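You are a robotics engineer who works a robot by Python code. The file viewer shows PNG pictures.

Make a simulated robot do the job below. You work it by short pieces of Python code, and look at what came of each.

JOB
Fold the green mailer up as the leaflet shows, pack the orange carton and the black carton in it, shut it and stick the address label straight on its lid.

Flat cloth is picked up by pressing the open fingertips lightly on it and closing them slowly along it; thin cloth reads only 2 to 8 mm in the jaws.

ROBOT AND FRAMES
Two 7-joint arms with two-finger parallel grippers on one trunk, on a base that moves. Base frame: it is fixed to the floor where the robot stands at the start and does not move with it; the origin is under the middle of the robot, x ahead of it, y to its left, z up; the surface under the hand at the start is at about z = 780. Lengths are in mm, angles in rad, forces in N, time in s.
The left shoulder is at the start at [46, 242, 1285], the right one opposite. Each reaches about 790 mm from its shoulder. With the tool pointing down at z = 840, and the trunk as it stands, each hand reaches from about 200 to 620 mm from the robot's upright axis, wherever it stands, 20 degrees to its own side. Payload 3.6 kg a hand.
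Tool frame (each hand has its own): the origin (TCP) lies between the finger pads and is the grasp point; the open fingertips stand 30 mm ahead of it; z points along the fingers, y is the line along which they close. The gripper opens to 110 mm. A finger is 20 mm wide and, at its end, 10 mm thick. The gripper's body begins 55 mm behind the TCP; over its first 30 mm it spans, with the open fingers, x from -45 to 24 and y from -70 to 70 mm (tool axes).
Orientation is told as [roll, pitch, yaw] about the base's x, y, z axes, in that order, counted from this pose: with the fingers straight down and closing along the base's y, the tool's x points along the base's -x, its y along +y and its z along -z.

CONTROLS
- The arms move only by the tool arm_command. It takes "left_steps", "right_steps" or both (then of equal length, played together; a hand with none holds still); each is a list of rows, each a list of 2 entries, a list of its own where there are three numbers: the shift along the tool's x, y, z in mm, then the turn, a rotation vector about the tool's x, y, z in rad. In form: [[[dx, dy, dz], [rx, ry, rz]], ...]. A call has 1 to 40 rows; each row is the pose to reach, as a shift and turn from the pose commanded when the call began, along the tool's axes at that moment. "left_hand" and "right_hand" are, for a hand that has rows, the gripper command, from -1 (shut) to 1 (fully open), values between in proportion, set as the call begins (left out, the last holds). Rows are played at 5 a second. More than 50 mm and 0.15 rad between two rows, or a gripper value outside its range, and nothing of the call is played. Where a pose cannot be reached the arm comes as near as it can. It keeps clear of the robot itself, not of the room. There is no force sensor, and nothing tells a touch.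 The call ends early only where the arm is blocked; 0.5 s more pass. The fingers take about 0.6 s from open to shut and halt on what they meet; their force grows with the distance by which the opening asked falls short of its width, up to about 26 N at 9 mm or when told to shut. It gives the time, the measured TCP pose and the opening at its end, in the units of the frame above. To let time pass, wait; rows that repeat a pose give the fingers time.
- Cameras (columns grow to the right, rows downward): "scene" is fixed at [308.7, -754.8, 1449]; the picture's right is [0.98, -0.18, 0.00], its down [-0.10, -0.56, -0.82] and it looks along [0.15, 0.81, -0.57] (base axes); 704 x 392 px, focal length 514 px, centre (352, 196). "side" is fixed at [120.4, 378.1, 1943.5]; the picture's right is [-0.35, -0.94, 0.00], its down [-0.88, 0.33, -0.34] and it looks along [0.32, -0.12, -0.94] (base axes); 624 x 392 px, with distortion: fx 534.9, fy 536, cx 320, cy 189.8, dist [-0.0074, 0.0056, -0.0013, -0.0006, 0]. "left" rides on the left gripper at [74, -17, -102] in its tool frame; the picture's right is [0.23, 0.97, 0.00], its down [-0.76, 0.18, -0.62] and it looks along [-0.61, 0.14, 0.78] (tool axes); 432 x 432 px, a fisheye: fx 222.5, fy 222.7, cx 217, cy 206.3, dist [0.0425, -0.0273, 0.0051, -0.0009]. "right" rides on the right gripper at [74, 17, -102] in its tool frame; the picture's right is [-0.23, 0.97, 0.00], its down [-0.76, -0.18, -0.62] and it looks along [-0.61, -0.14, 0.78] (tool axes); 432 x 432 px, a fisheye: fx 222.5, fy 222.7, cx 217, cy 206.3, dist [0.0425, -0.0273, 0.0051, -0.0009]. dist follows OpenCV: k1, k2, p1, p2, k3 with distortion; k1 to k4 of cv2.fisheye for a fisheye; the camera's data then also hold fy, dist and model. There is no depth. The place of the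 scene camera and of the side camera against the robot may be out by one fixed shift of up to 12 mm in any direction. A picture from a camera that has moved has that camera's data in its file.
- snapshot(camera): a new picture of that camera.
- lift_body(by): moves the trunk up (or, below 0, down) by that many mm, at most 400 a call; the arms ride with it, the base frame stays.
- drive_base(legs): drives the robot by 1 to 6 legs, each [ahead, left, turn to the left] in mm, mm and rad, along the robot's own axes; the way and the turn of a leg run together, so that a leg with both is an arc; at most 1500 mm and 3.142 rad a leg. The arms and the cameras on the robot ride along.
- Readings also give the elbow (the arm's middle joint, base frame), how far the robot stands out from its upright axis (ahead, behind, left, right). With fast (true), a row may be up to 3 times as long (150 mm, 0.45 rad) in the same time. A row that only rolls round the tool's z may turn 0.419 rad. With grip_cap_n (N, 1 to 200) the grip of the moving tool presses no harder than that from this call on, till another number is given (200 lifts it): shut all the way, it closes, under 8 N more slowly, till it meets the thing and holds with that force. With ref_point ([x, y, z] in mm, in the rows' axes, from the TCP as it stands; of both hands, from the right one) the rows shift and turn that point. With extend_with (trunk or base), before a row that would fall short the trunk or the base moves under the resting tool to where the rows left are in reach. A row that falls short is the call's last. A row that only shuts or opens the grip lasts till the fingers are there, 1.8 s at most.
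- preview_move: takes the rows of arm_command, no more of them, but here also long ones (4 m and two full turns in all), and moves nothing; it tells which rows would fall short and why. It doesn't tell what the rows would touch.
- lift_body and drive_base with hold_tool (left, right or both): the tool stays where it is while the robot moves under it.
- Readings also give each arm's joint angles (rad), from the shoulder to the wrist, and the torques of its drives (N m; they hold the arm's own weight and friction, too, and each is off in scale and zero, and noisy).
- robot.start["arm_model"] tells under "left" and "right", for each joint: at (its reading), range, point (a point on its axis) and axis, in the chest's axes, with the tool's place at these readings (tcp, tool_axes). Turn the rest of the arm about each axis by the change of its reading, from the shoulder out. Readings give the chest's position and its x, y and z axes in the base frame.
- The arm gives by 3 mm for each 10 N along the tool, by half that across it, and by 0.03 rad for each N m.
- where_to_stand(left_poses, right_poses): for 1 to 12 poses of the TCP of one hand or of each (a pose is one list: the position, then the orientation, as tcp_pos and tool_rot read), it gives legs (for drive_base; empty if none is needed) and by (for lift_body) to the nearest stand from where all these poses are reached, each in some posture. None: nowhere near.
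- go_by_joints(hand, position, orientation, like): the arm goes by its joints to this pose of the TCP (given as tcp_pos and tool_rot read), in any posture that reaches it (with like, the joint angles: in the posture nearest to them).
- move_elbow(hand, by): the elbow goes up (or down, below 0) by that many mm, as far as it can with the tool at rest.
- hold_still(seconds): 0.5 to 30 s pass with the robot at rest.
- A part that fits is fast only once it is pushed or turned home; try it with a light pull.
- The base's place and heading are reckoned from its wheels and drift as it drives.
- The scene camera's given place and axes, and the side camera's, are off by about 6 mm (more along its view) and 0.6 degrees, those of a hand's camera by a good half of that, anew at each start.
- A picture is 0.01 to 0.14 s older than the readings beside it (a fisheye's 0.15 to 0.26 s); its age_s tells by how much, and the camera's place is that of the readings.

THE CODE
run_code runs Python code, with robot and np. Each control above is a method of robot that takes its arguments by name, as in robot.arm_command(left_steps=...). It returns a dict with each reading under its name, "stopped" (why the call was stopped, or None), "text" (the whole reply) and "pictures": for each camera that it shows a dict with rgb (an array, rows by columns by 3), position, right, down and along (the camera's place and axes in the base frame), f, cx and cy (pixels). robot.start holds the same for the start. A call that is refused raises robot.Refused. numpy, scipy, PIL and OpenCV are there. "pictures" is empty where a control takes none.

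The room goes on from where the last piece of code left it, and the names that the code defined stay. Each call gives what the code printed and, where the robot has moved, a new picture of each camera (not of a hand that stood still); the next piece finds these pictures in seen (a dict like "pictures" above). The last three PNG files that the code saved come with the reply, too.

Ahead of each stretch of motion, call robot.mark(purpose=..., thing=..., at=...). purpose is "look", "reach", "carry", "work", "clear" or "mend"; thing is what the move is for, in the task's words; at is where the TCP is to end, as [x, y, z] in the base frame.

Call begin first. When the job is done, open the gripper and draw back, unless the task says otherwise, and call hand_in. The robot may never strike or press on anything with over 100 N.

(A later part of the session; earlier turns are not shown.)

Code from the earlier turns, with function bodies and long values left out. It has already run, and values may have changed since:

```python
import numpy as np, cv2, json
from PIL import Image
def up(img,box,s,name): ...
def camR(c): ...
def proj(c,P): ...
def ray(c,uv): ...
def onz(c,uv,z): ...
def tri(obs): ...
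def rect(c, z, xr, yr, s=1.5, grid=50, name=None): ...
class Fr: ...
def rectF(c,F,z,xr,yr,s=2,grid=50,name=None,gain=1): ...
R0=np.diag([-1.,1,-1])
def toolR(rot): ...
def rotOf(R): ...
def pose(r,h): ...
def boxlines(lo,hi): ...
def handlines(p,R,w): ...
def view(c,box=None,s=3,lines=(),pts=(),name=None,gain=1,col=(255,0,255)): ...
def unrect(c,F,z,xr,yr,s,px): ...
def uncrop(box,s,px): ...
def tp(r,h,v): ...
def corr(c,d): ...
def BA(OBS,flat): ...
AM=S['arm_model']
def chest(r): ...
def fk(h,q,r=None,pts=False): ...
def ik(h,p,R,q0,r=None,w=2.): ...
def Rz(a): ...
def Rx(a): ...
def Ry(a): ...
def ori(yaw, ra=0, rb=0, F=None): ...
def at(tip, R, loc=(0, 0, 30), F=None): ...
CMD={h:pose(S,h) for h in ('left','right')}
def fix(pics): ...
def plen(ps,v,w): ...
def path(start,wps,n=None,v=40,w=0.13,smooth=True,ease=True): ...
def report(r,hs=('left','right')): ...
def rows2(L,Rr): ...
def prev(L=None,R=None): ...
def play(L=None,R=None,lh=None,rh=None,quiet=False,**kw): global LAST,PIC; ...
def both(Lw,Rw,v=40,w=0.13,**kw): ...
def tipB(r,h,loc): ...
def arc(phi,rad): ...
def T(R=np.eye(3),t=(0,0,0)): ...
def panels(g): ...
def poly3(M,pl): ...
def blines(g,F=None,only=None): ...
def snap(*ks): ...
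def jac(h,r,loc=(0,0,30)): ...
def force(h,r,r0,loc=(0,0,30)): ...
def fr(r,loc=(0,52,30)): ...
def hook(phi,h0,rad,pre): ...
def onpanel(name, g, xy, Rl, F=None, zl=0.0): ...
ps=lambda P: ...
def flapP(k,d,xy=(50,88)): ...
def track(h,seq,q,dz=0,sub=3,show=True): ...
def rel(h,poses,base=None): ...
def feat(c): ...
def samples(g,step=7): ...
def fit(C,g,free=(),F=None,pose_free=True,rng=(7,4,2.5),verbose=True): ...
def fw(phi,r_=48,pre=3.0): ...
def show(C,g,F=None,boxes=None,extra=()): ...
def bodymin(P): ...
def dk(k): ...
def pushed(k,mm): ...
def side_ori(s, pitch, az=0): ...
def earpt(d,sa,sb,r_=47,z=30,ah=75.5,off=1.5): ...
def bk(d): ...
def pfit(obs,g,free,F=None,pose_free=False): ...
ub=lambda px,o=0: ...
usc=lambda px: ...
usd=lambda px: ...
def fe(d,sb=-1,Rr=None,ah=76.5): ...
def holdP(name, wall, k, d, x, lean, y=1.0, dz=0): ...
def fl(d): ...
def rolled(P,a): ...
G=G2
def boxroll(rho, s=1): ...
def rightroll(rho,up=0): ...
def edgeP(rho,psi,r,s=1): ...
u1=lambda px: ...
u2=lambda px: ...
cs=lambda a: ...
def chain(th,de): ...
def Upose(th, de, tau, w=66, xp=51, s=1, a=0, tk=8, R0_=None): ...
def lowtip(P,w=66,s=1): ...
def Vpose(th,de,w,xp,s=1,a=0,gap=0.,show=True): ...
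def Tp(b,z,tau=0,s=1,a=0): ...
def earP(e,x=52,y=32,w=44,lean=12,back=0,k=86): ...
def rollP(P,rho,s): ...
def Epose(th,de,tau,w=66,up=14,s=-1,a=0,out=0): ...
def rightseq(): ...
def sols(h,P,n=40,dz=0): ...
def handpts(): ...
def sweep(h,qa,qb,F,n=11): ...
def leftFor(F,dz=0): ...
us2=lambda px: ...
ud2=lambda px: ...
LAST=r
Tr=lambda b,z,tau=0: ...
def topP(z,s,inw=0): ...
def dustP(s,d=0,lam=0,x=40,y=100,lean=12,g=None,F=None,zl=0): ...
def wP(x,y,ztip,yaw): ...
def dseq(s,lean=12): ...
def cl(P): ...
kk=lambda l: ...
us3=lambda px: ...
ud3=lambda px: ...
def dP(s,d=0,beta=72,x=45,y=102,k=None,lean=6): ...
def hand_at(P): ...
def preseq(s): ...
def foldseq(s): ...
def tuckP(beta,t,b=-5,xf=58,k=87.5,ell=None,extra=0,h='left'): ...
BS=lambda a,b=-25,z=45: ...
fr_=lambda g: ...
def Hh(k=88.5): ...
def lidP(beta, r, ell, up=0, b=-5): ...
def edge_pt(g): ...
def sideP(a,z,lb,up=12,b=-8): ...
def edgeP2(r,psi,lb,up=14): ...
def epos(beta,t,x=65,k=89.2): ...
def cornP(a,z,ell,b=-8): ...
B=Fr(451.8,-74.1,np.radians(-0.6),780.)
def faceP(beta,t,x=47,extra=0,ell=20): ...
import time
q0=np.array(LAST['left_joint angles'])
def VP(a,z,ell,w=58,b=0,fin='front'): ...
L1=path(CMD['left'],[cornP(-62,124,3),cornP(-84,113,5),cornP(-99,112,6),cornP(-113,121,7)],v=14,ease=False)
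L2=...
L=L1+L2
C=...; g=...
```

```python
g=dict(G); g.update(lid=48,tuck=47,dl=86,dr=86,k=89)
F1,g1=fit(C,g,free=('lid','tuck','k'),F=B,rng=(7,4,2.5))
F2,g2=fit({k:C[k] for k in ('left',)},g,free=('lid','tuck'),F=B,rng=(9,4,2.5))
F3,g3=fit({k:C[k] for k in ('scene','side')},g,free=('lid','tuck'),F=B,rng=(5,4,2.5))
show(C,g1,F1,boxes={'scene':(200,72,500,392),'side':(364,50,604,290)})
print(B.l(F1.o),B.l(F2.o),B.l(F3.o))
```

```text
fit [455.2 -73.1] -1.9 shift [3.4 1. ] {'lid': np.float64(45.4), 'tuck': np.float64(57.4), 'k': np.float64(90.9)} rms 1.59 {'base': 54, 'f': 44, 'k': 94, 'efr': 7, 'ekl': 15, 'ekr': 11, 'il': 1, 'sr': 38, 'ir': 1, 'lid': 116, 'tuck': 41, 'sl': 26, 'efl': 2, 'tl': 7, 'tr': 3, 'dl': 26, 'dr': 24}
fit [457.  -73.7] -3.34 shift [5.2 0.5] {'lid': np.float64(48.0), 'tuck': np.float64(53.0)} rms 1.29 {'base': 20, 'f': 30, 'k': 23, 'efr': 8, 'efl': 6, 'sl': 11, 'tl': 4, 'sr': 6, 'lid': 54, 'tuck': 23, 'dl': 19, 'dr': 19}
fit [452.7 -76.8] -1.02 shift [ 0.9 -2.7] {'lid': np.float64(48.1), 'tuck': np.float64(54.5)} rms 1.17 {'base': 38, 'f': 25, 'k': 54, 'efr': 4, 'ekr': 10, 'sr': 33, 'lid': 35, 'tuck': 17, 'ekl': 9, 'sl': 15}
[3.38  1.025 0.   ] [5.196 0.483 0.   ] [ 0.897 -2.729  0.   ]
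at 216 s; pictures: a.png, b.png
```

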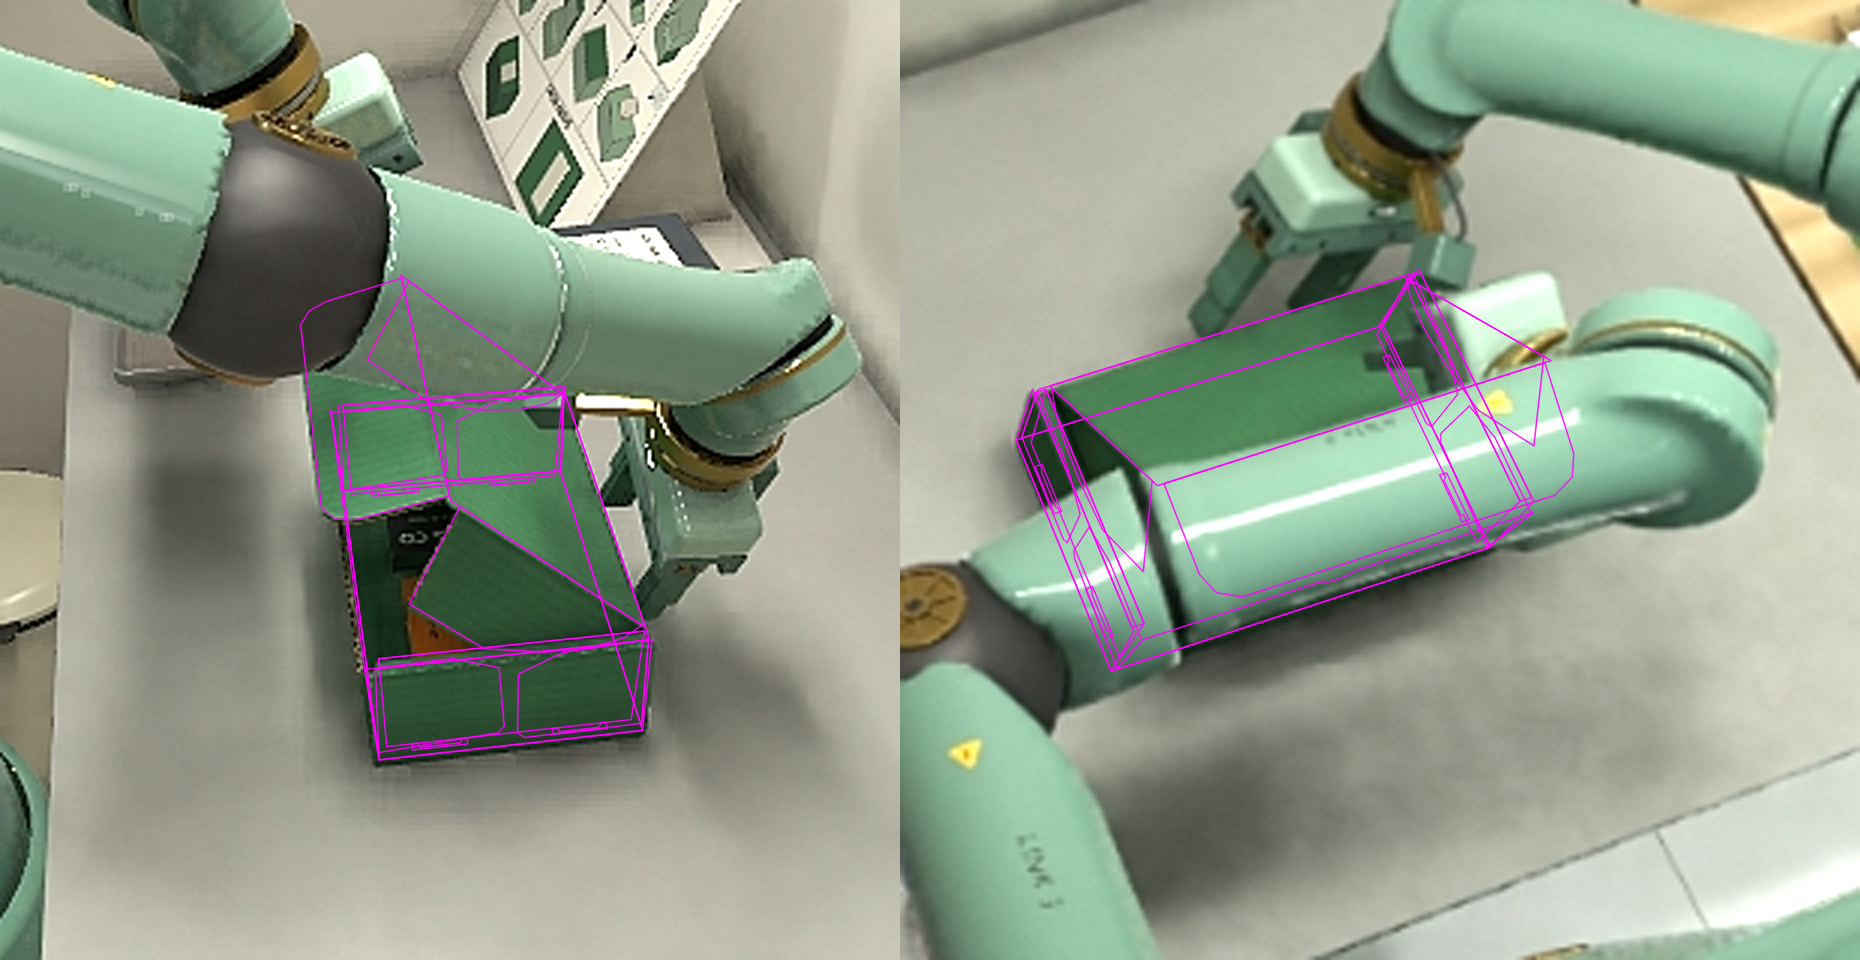

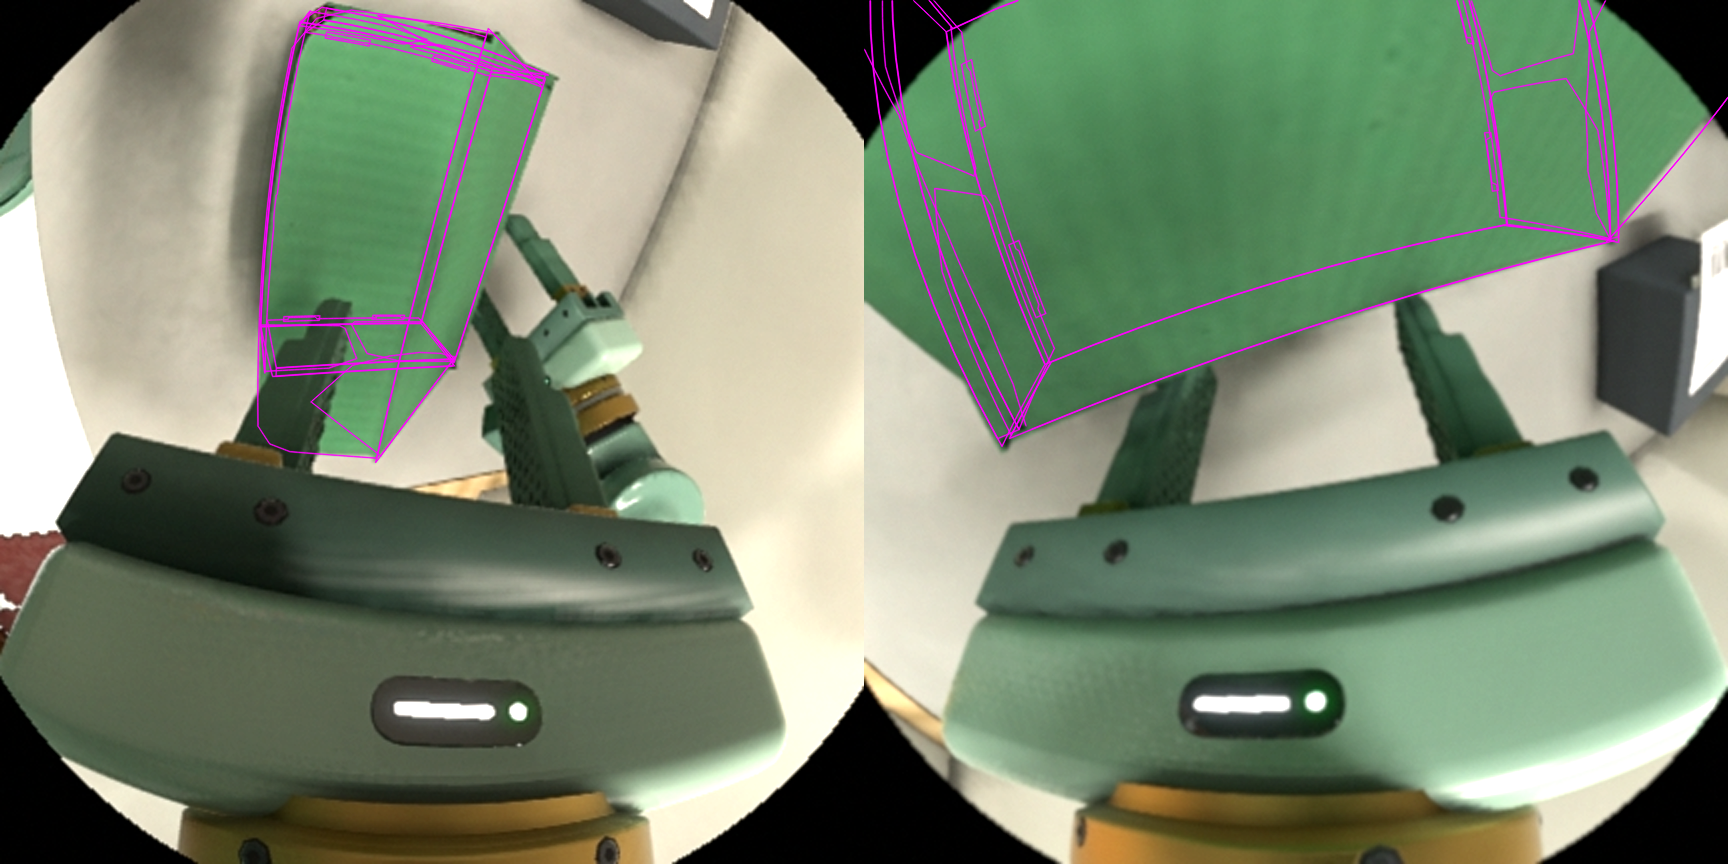

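```python
def VF(beta,t,x=41,extra=0,ell=25,b=-12,da=1.5,w=58):
    p=epos(beta,t,x)+(1.2-extra)*fr_(beta-t+90); return VP(p[0]+da,p[1],ell,w,b)
wps=[VF(43,55,extra=-14),VF(43,55,extra=-3)]
L1=path(CMD['left'],wps,v=16,ease=False)
L2=path(L1[-1],[VF(41.5,60,extra=-1),VF(40,69,extra=.5),VF(38.5,79,extra=1.2),VF(36.7,89,extra=1.8),VF(34.5,97,extra=2.2),VF(31,104,extra=2.5),VF(28.5,104.5,extra=2.5)],v=8,ease=False)
L=L1+L2; print(len(L1),len(L2),[B.l(P[0]+P[1]@[0,-29,30]).round(0).tolist() for P in L])
r0=LAST
if prev(L):
    robot.mark(purpose='work',thing='tuck flap of the green mailer',at=L[-1][0].round(0).tolist())
    r=play(L,lh=58)
    print(tipB(r,'left',(0,-29,30)),tipB(r,'left',(0,29,30)))
    time.sleep(0.25); C=snap('scene','side','left','right')
    g=dict(G); g.update(lid=180-89.2-28.5,tuck=104.5,dl=88,dr=88,k=89.2)
    show(C,g,F3,boxes={'scene':(200,92,500,392),'side':(364,50,604,275)})
```

```text
3 9 [[-74.0, -8.0, 194.0], [-74.0, -12.0, 182.0], [-72.0, -12.0, 168.0], [-73.0, -12.0, 161.0], [-73.0, -12.0, 153.0], [-72.0, -12.0, 146.0], [-70.0, -12.0, 139.0], [-67.0, -12.0, 132.0], [-65.0, -12.0, 124.0], [-62.0, -12.0, 117.0], [-60.0, -12.0, 110.0], [-61.0, -12.0, 103.0]]
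preview: every row is in reach
left tcp [403.2 -87.2 922.6] tipB [-36.1 -13.9 115.3] errB [-0.8 -1.6  0.6] rerr [-0.008  0.012 -0.005] w 58.2 q [ 0.99 -0.03 -1.52  1.55  1.12 -1.94  0.58]
right tcp [ 542.6 -111.6  857. ] tipB [ 86.9 -25.3  49.5] errB [-0.2 -0.3 -0.5] rerr [-0.    -0.    -0.003] w 63.5 q [ 1.27  0.22 -1.83  0.68  2.41 -1.25  0.62]
t 219.0 stopped None chest [26.9, 0.2, 1286.9]
[-62.55 -13.86 103.33] [ -9.69 -13.91 127.19]
at 219 s; pictures: scene, left, side, a.png, b.png
```

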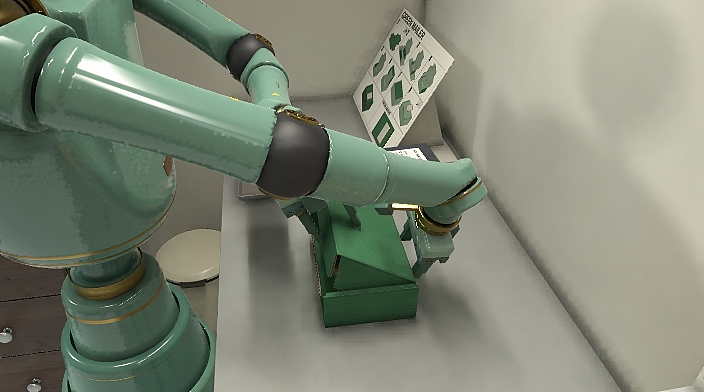

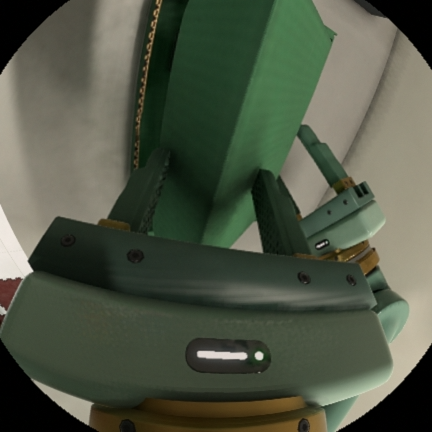

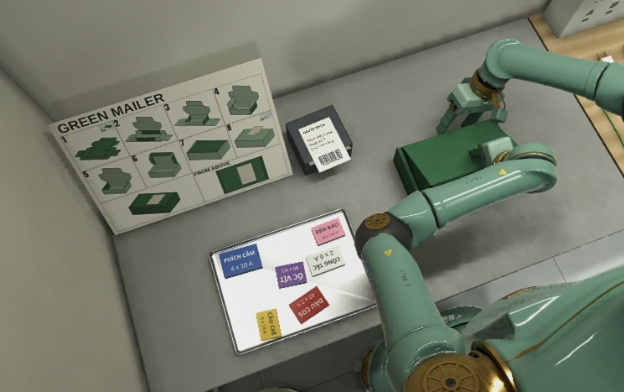

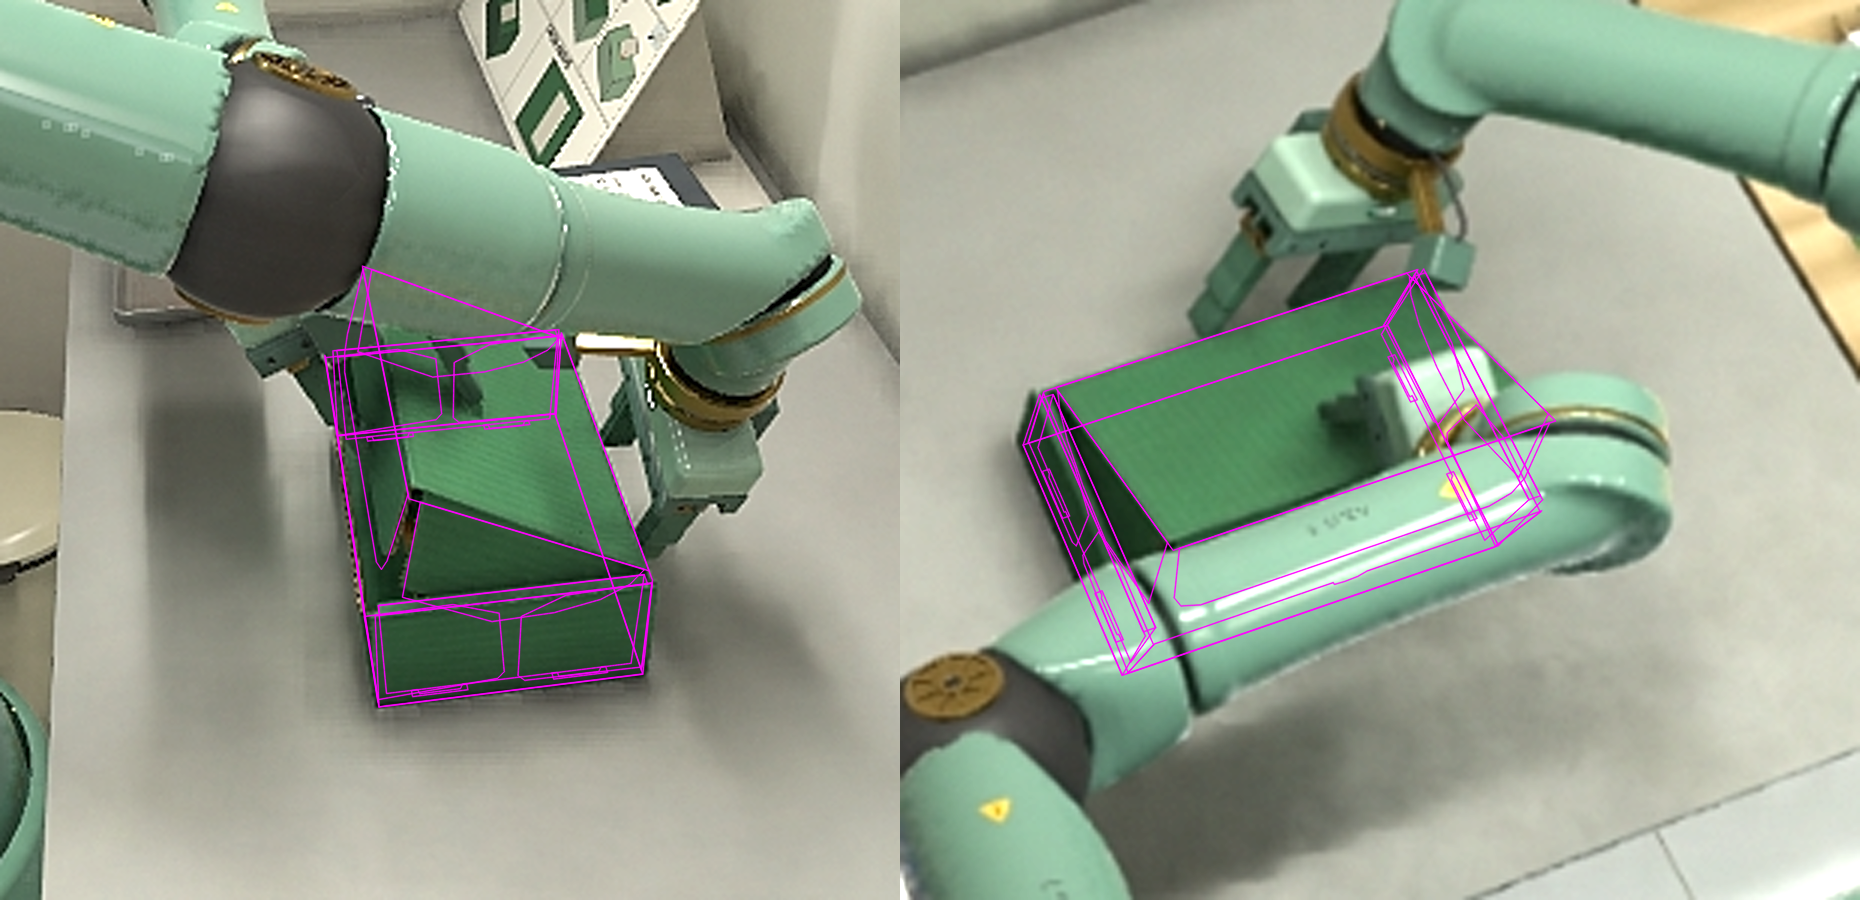

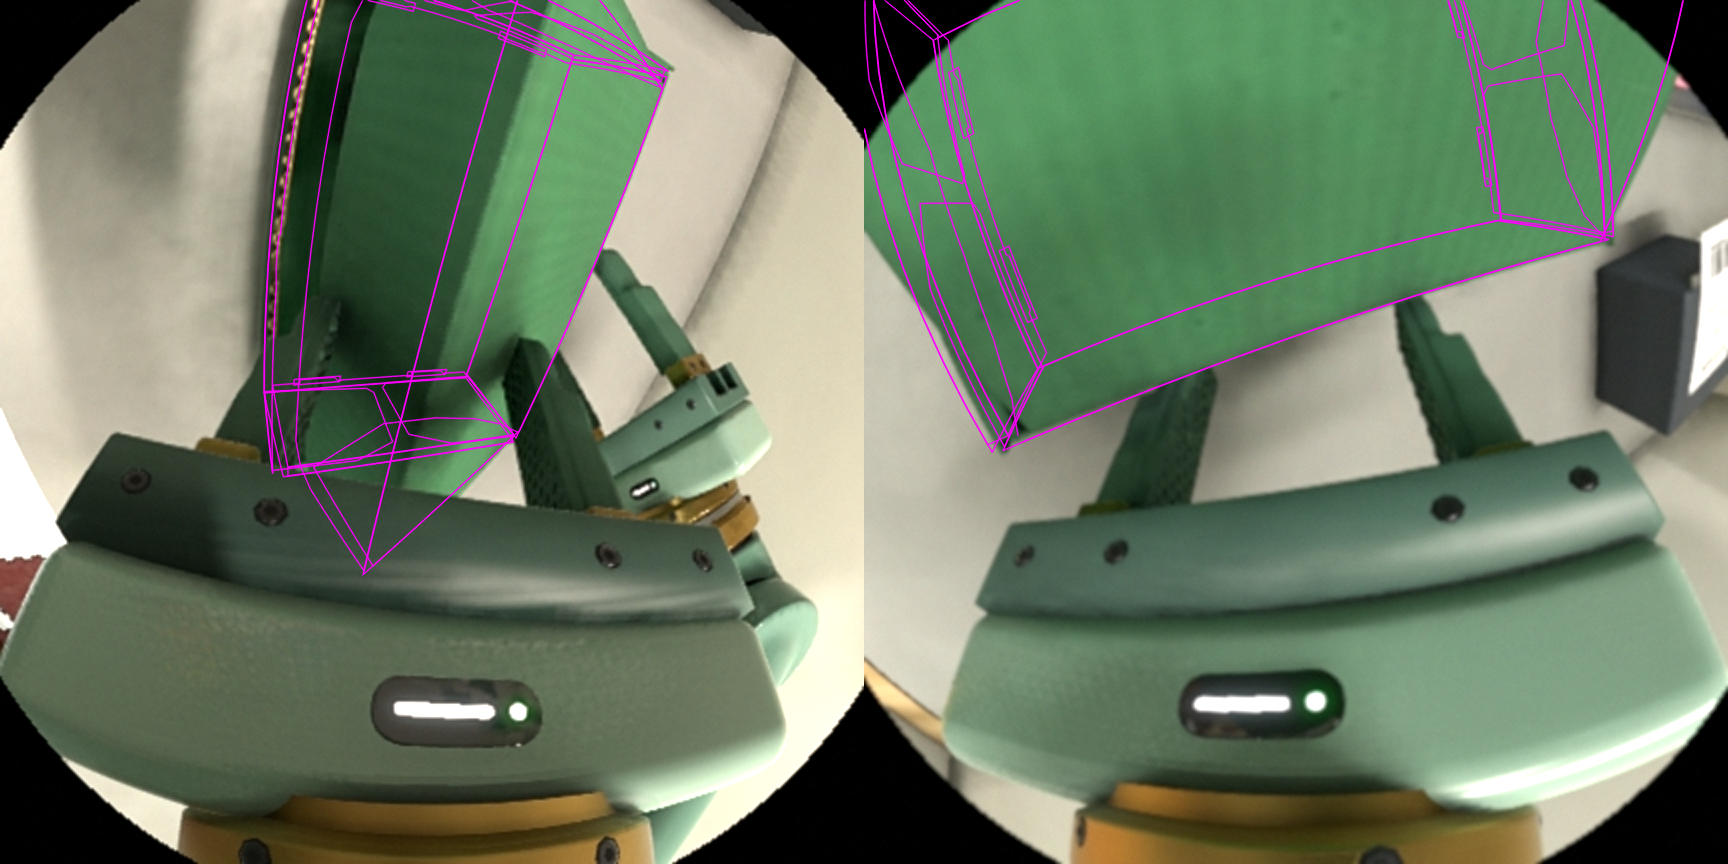

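```python
ims=[]
for be,t in ((30.5,104.5),):
    g=dict(G); g.update(lid=180-89.2-be,tuck=t,dl=88,dr=88,k=89.2)
    ims.append(view(C['scene'],(300,220,380,310),9,gain=1.8))
    ims.append(view(C['scene'],(300,220,380,310),9,blines(g,F3,only=['tuck','lid','f']),gain=1.8))
Image.fromarray(np.hstack(ims)).save('a.png')
Image.fromarray(np.hstack([view(C['left'],(100,0,300,260),4,gain=2),view(C['left'],(100,0,300,260),4,blines(g,F3,only=['tuck','lid','f']),gain=2)])).save('b.png')
```

```text
at 219 s; pictures: a.png, b.png
```

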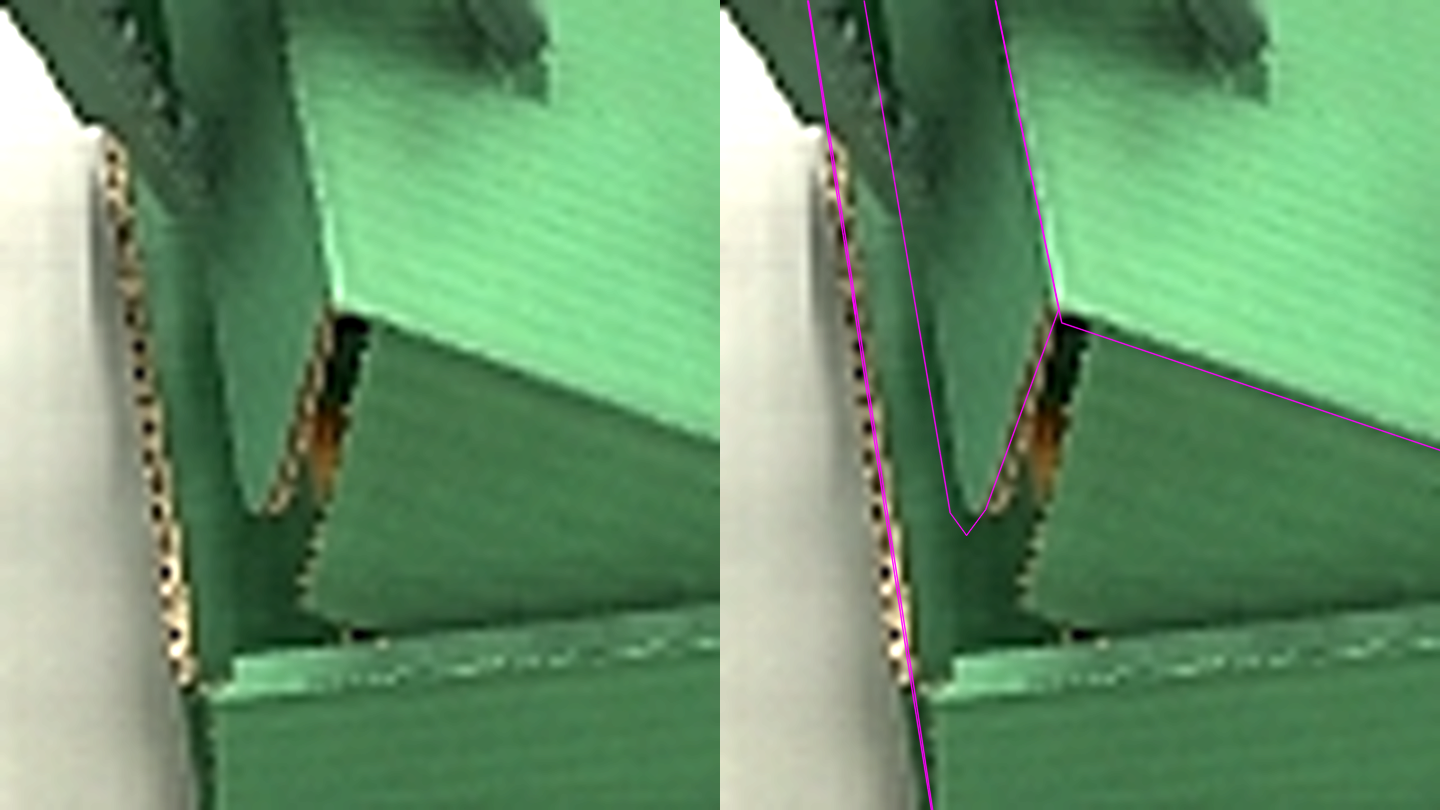

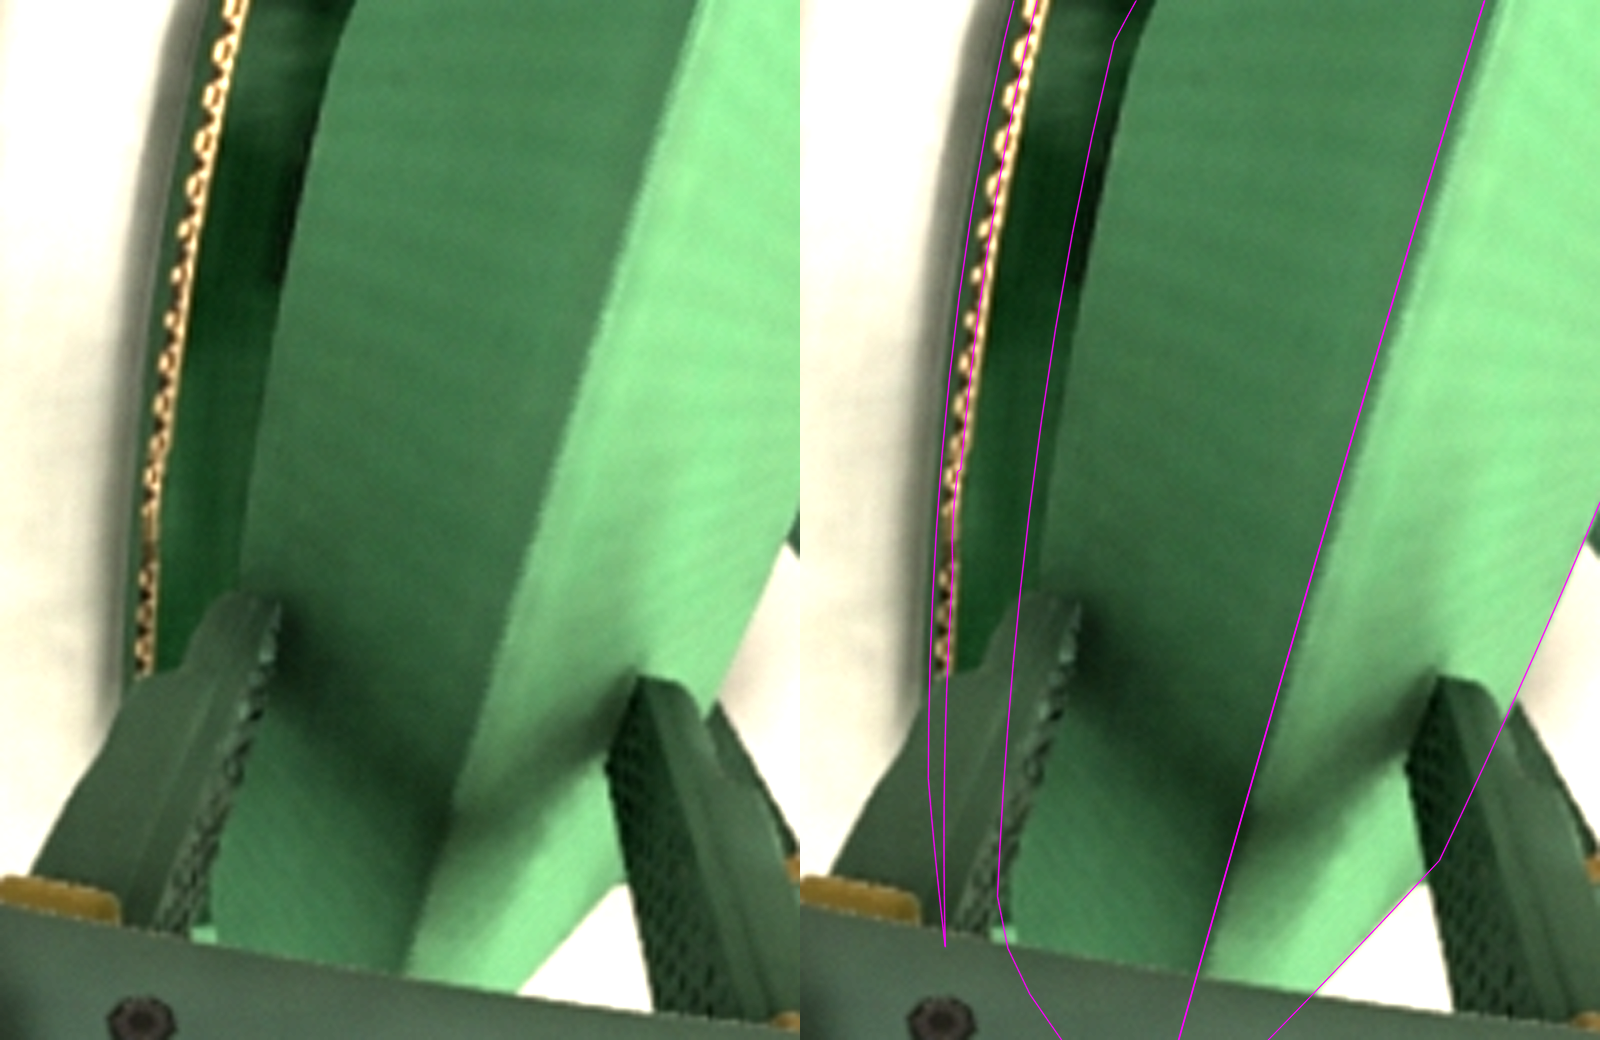

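```python
L=path(CMD['left'],[VP(-64.3,92,25,58,-12),VP(-66,80,24,58,-12)],v=6,ease=False)
r0=LAST
if prev(L):
    robot.mark(purpose='work',thing='lid of the green mailer',at=L[-1][0].round(0).tolist())
    r=play(L)
    print(tipB(r,'left',(0,-29,30)),tipB(r,'left',(0,29,30)),force('left',r,r0))
    time.sleep(0.25); C=snap('scene','side','left','right')
    g=dict(G); g.update(lid=180-89.2-19,tuck=105,dl=88,dr=88,k=89.2)
    show(C,g,F3,boxes={'scene':(200,92,500,392),'side':(364,50,604,275)})
```

```text
preview: every row is in reach
left tcp [398.8 -87.1 900. ] tipB [-40.6 -13.7  92.6] errB [-1.2 -1.6  0.8] rerr [-0.003 -0.001 -0.004] w 59.5 q [ 0.96 -0.03 -1.54  1.51  1.07 -1.88  0.56]
right tcp [ 542.6 -111.5  857.1] tipB [ 86.9 -25.2  49.6] errB [-0.2 -0.2 -0.4] rerr [-0.001 -0.    -0.003] w 63.5 q [ 1.27  0.22 -1.83  0.68  2.41 -1.25  0.62]
t 220.2 stopped None chest [26.3, -0.5, 1288.7]
[-67.11 -13.62  80.78] [-14.15 -13.75 104.43] (array([ 0.7, -1.8, -4.4]), array([ 0.5 ,  0.24,  0.31, -0.2 ,  0.07,  0.04, -0.  ]))
at 220 s; pictures: scene, left, side, a.png, b.png
```

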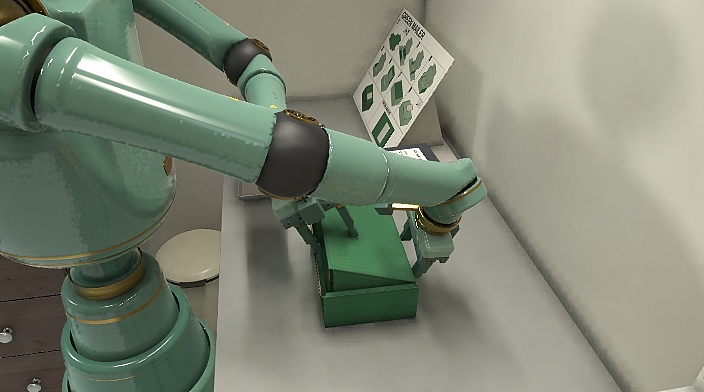

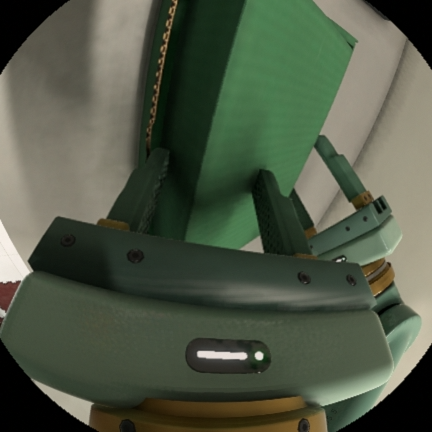

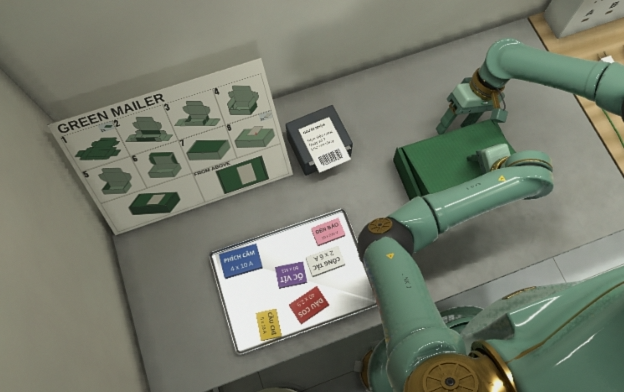

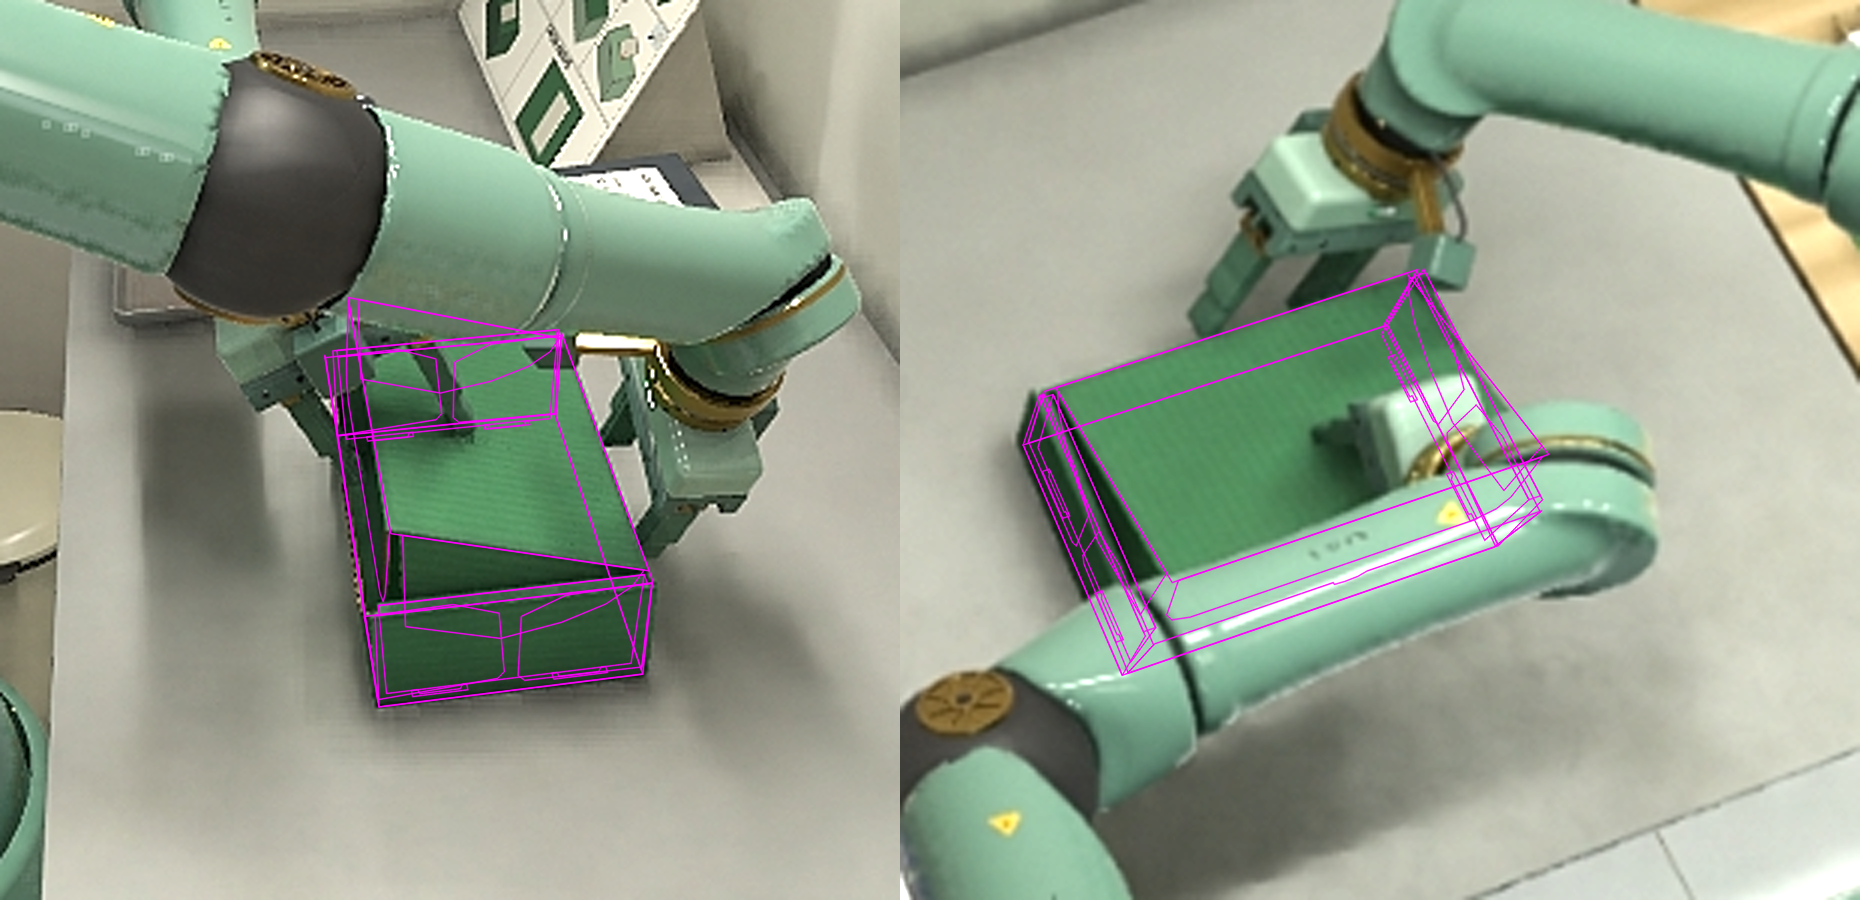

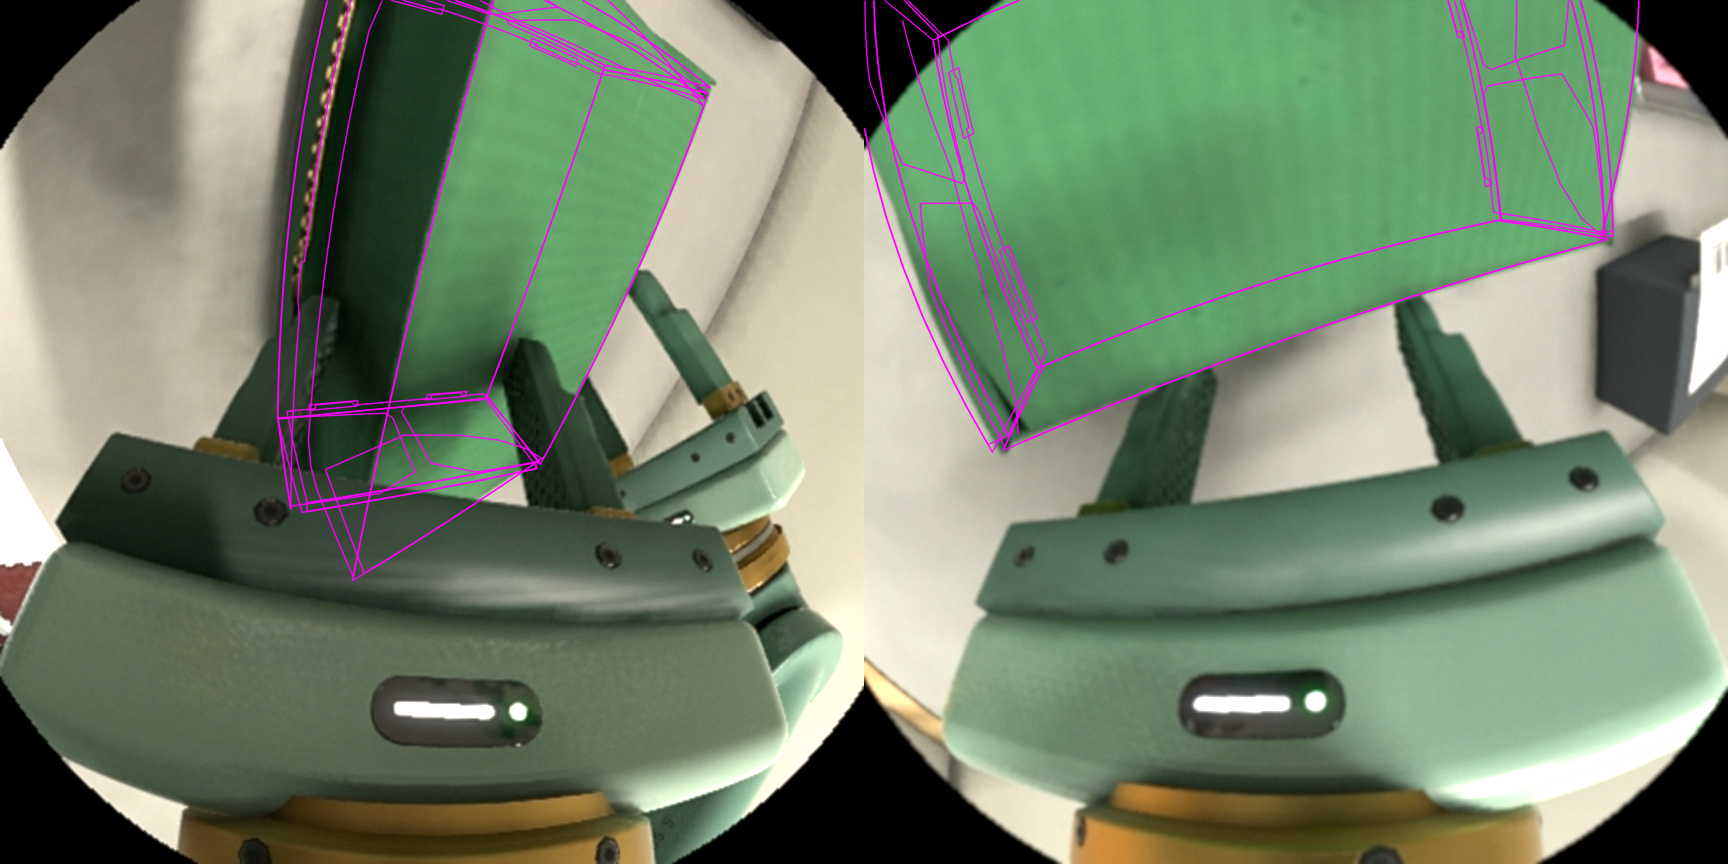

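```python
def VR(be,ell,dz=0,r=96.2,b=-12):
    p=np.array([76.5+.8,72.3])+r*fr_(be+.8); return VP(p[0],p[1]+dz,ell,58,b,'rear')
L=path(CMD['left'],[VR(13,16.5,-1),VR(7,6.5,-1.3),VR(2,-1.5,-1.6),VR(-.7,-6,-2)],v=5,w=0.075,ease=False)
L=L+[L[-1]]*2
pr,Rr=CMD['right']; RW=(pr-Rr[:,2]*100+B.R@[2,0,0],Rr)
R=[CMD['right']]*2+path(CMD['right'],[RW],n=len(L)-3)
print(len(L),[B.l(P[0]+P[1]@[0,-29,30]).round(0).tolist() for P in L])
r1=LAST
if prev(L,R):
    robot.mark(purpose='work',thing='lid of the green mailer',at=L[-1][0].round(0).tolist())
    r=play(L,R)
    print(tipB(r,'left',(0,-29,30)),tipB(r,'left',(0,29,30)),force('left',r,r1))
    time.sleep(0.25); C=snap('scene','side','left','right')
    g=dict(G); g.update(lid=180-89.2-0,tuck=92,dl=88,dr=88,k=89.2)
    show(C,g,F3,boxes={'scene':(200,92,500,392),'side':(364,50,604,275)})
```

```text
9 [[-70.0, -12.0, 78.0], [-72.0, -12.0, 78.0], [-74.0, -12.0, 77.0], [-76.0, -12.0, 78.0], [-76.0, -12.0, 77.0], [-77.0, -12.0, 77.0], [-77.0, -12.0, 77.0], [-77.0, -12.0, 77.0], [-77.0, -12.0, 77.0]]
preview: every row is in reach
left tcp [407.7 -88.2 883.9] tipB [-47.2 -14.8  74.1] errB [ 0.7 -2.6  0.6] rerr [-0.007  0.002 -0.002] w 58.3 q [ 0.99 -0.14 -1.34  1.08  1.56 -1.89  0.18]
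right tcp [ 558.5 -148.7  949.4] tipB [103.2 -62.2 141.9] errB [-0.4  0.2  0.4] rerr [ 0.001 -0.001 -0.004] w 63.5 q [ 1.44  0.39 -1.79  0.91  2.44 -1.4   0.76]
t 222.1 stopped None chest [26.4, -0.4, 1288.7]
[-75.99 -14.69  77.17] [-18.32 -14.84  70.98] (array([-4.8,  0.3,  1.1]), array([ 1.25,  0.41, -1.48,  0.27,  0.04,  0.07,  0.03]))
at 222 s; pictures: scene, right, left, side, a.png, b.png
```

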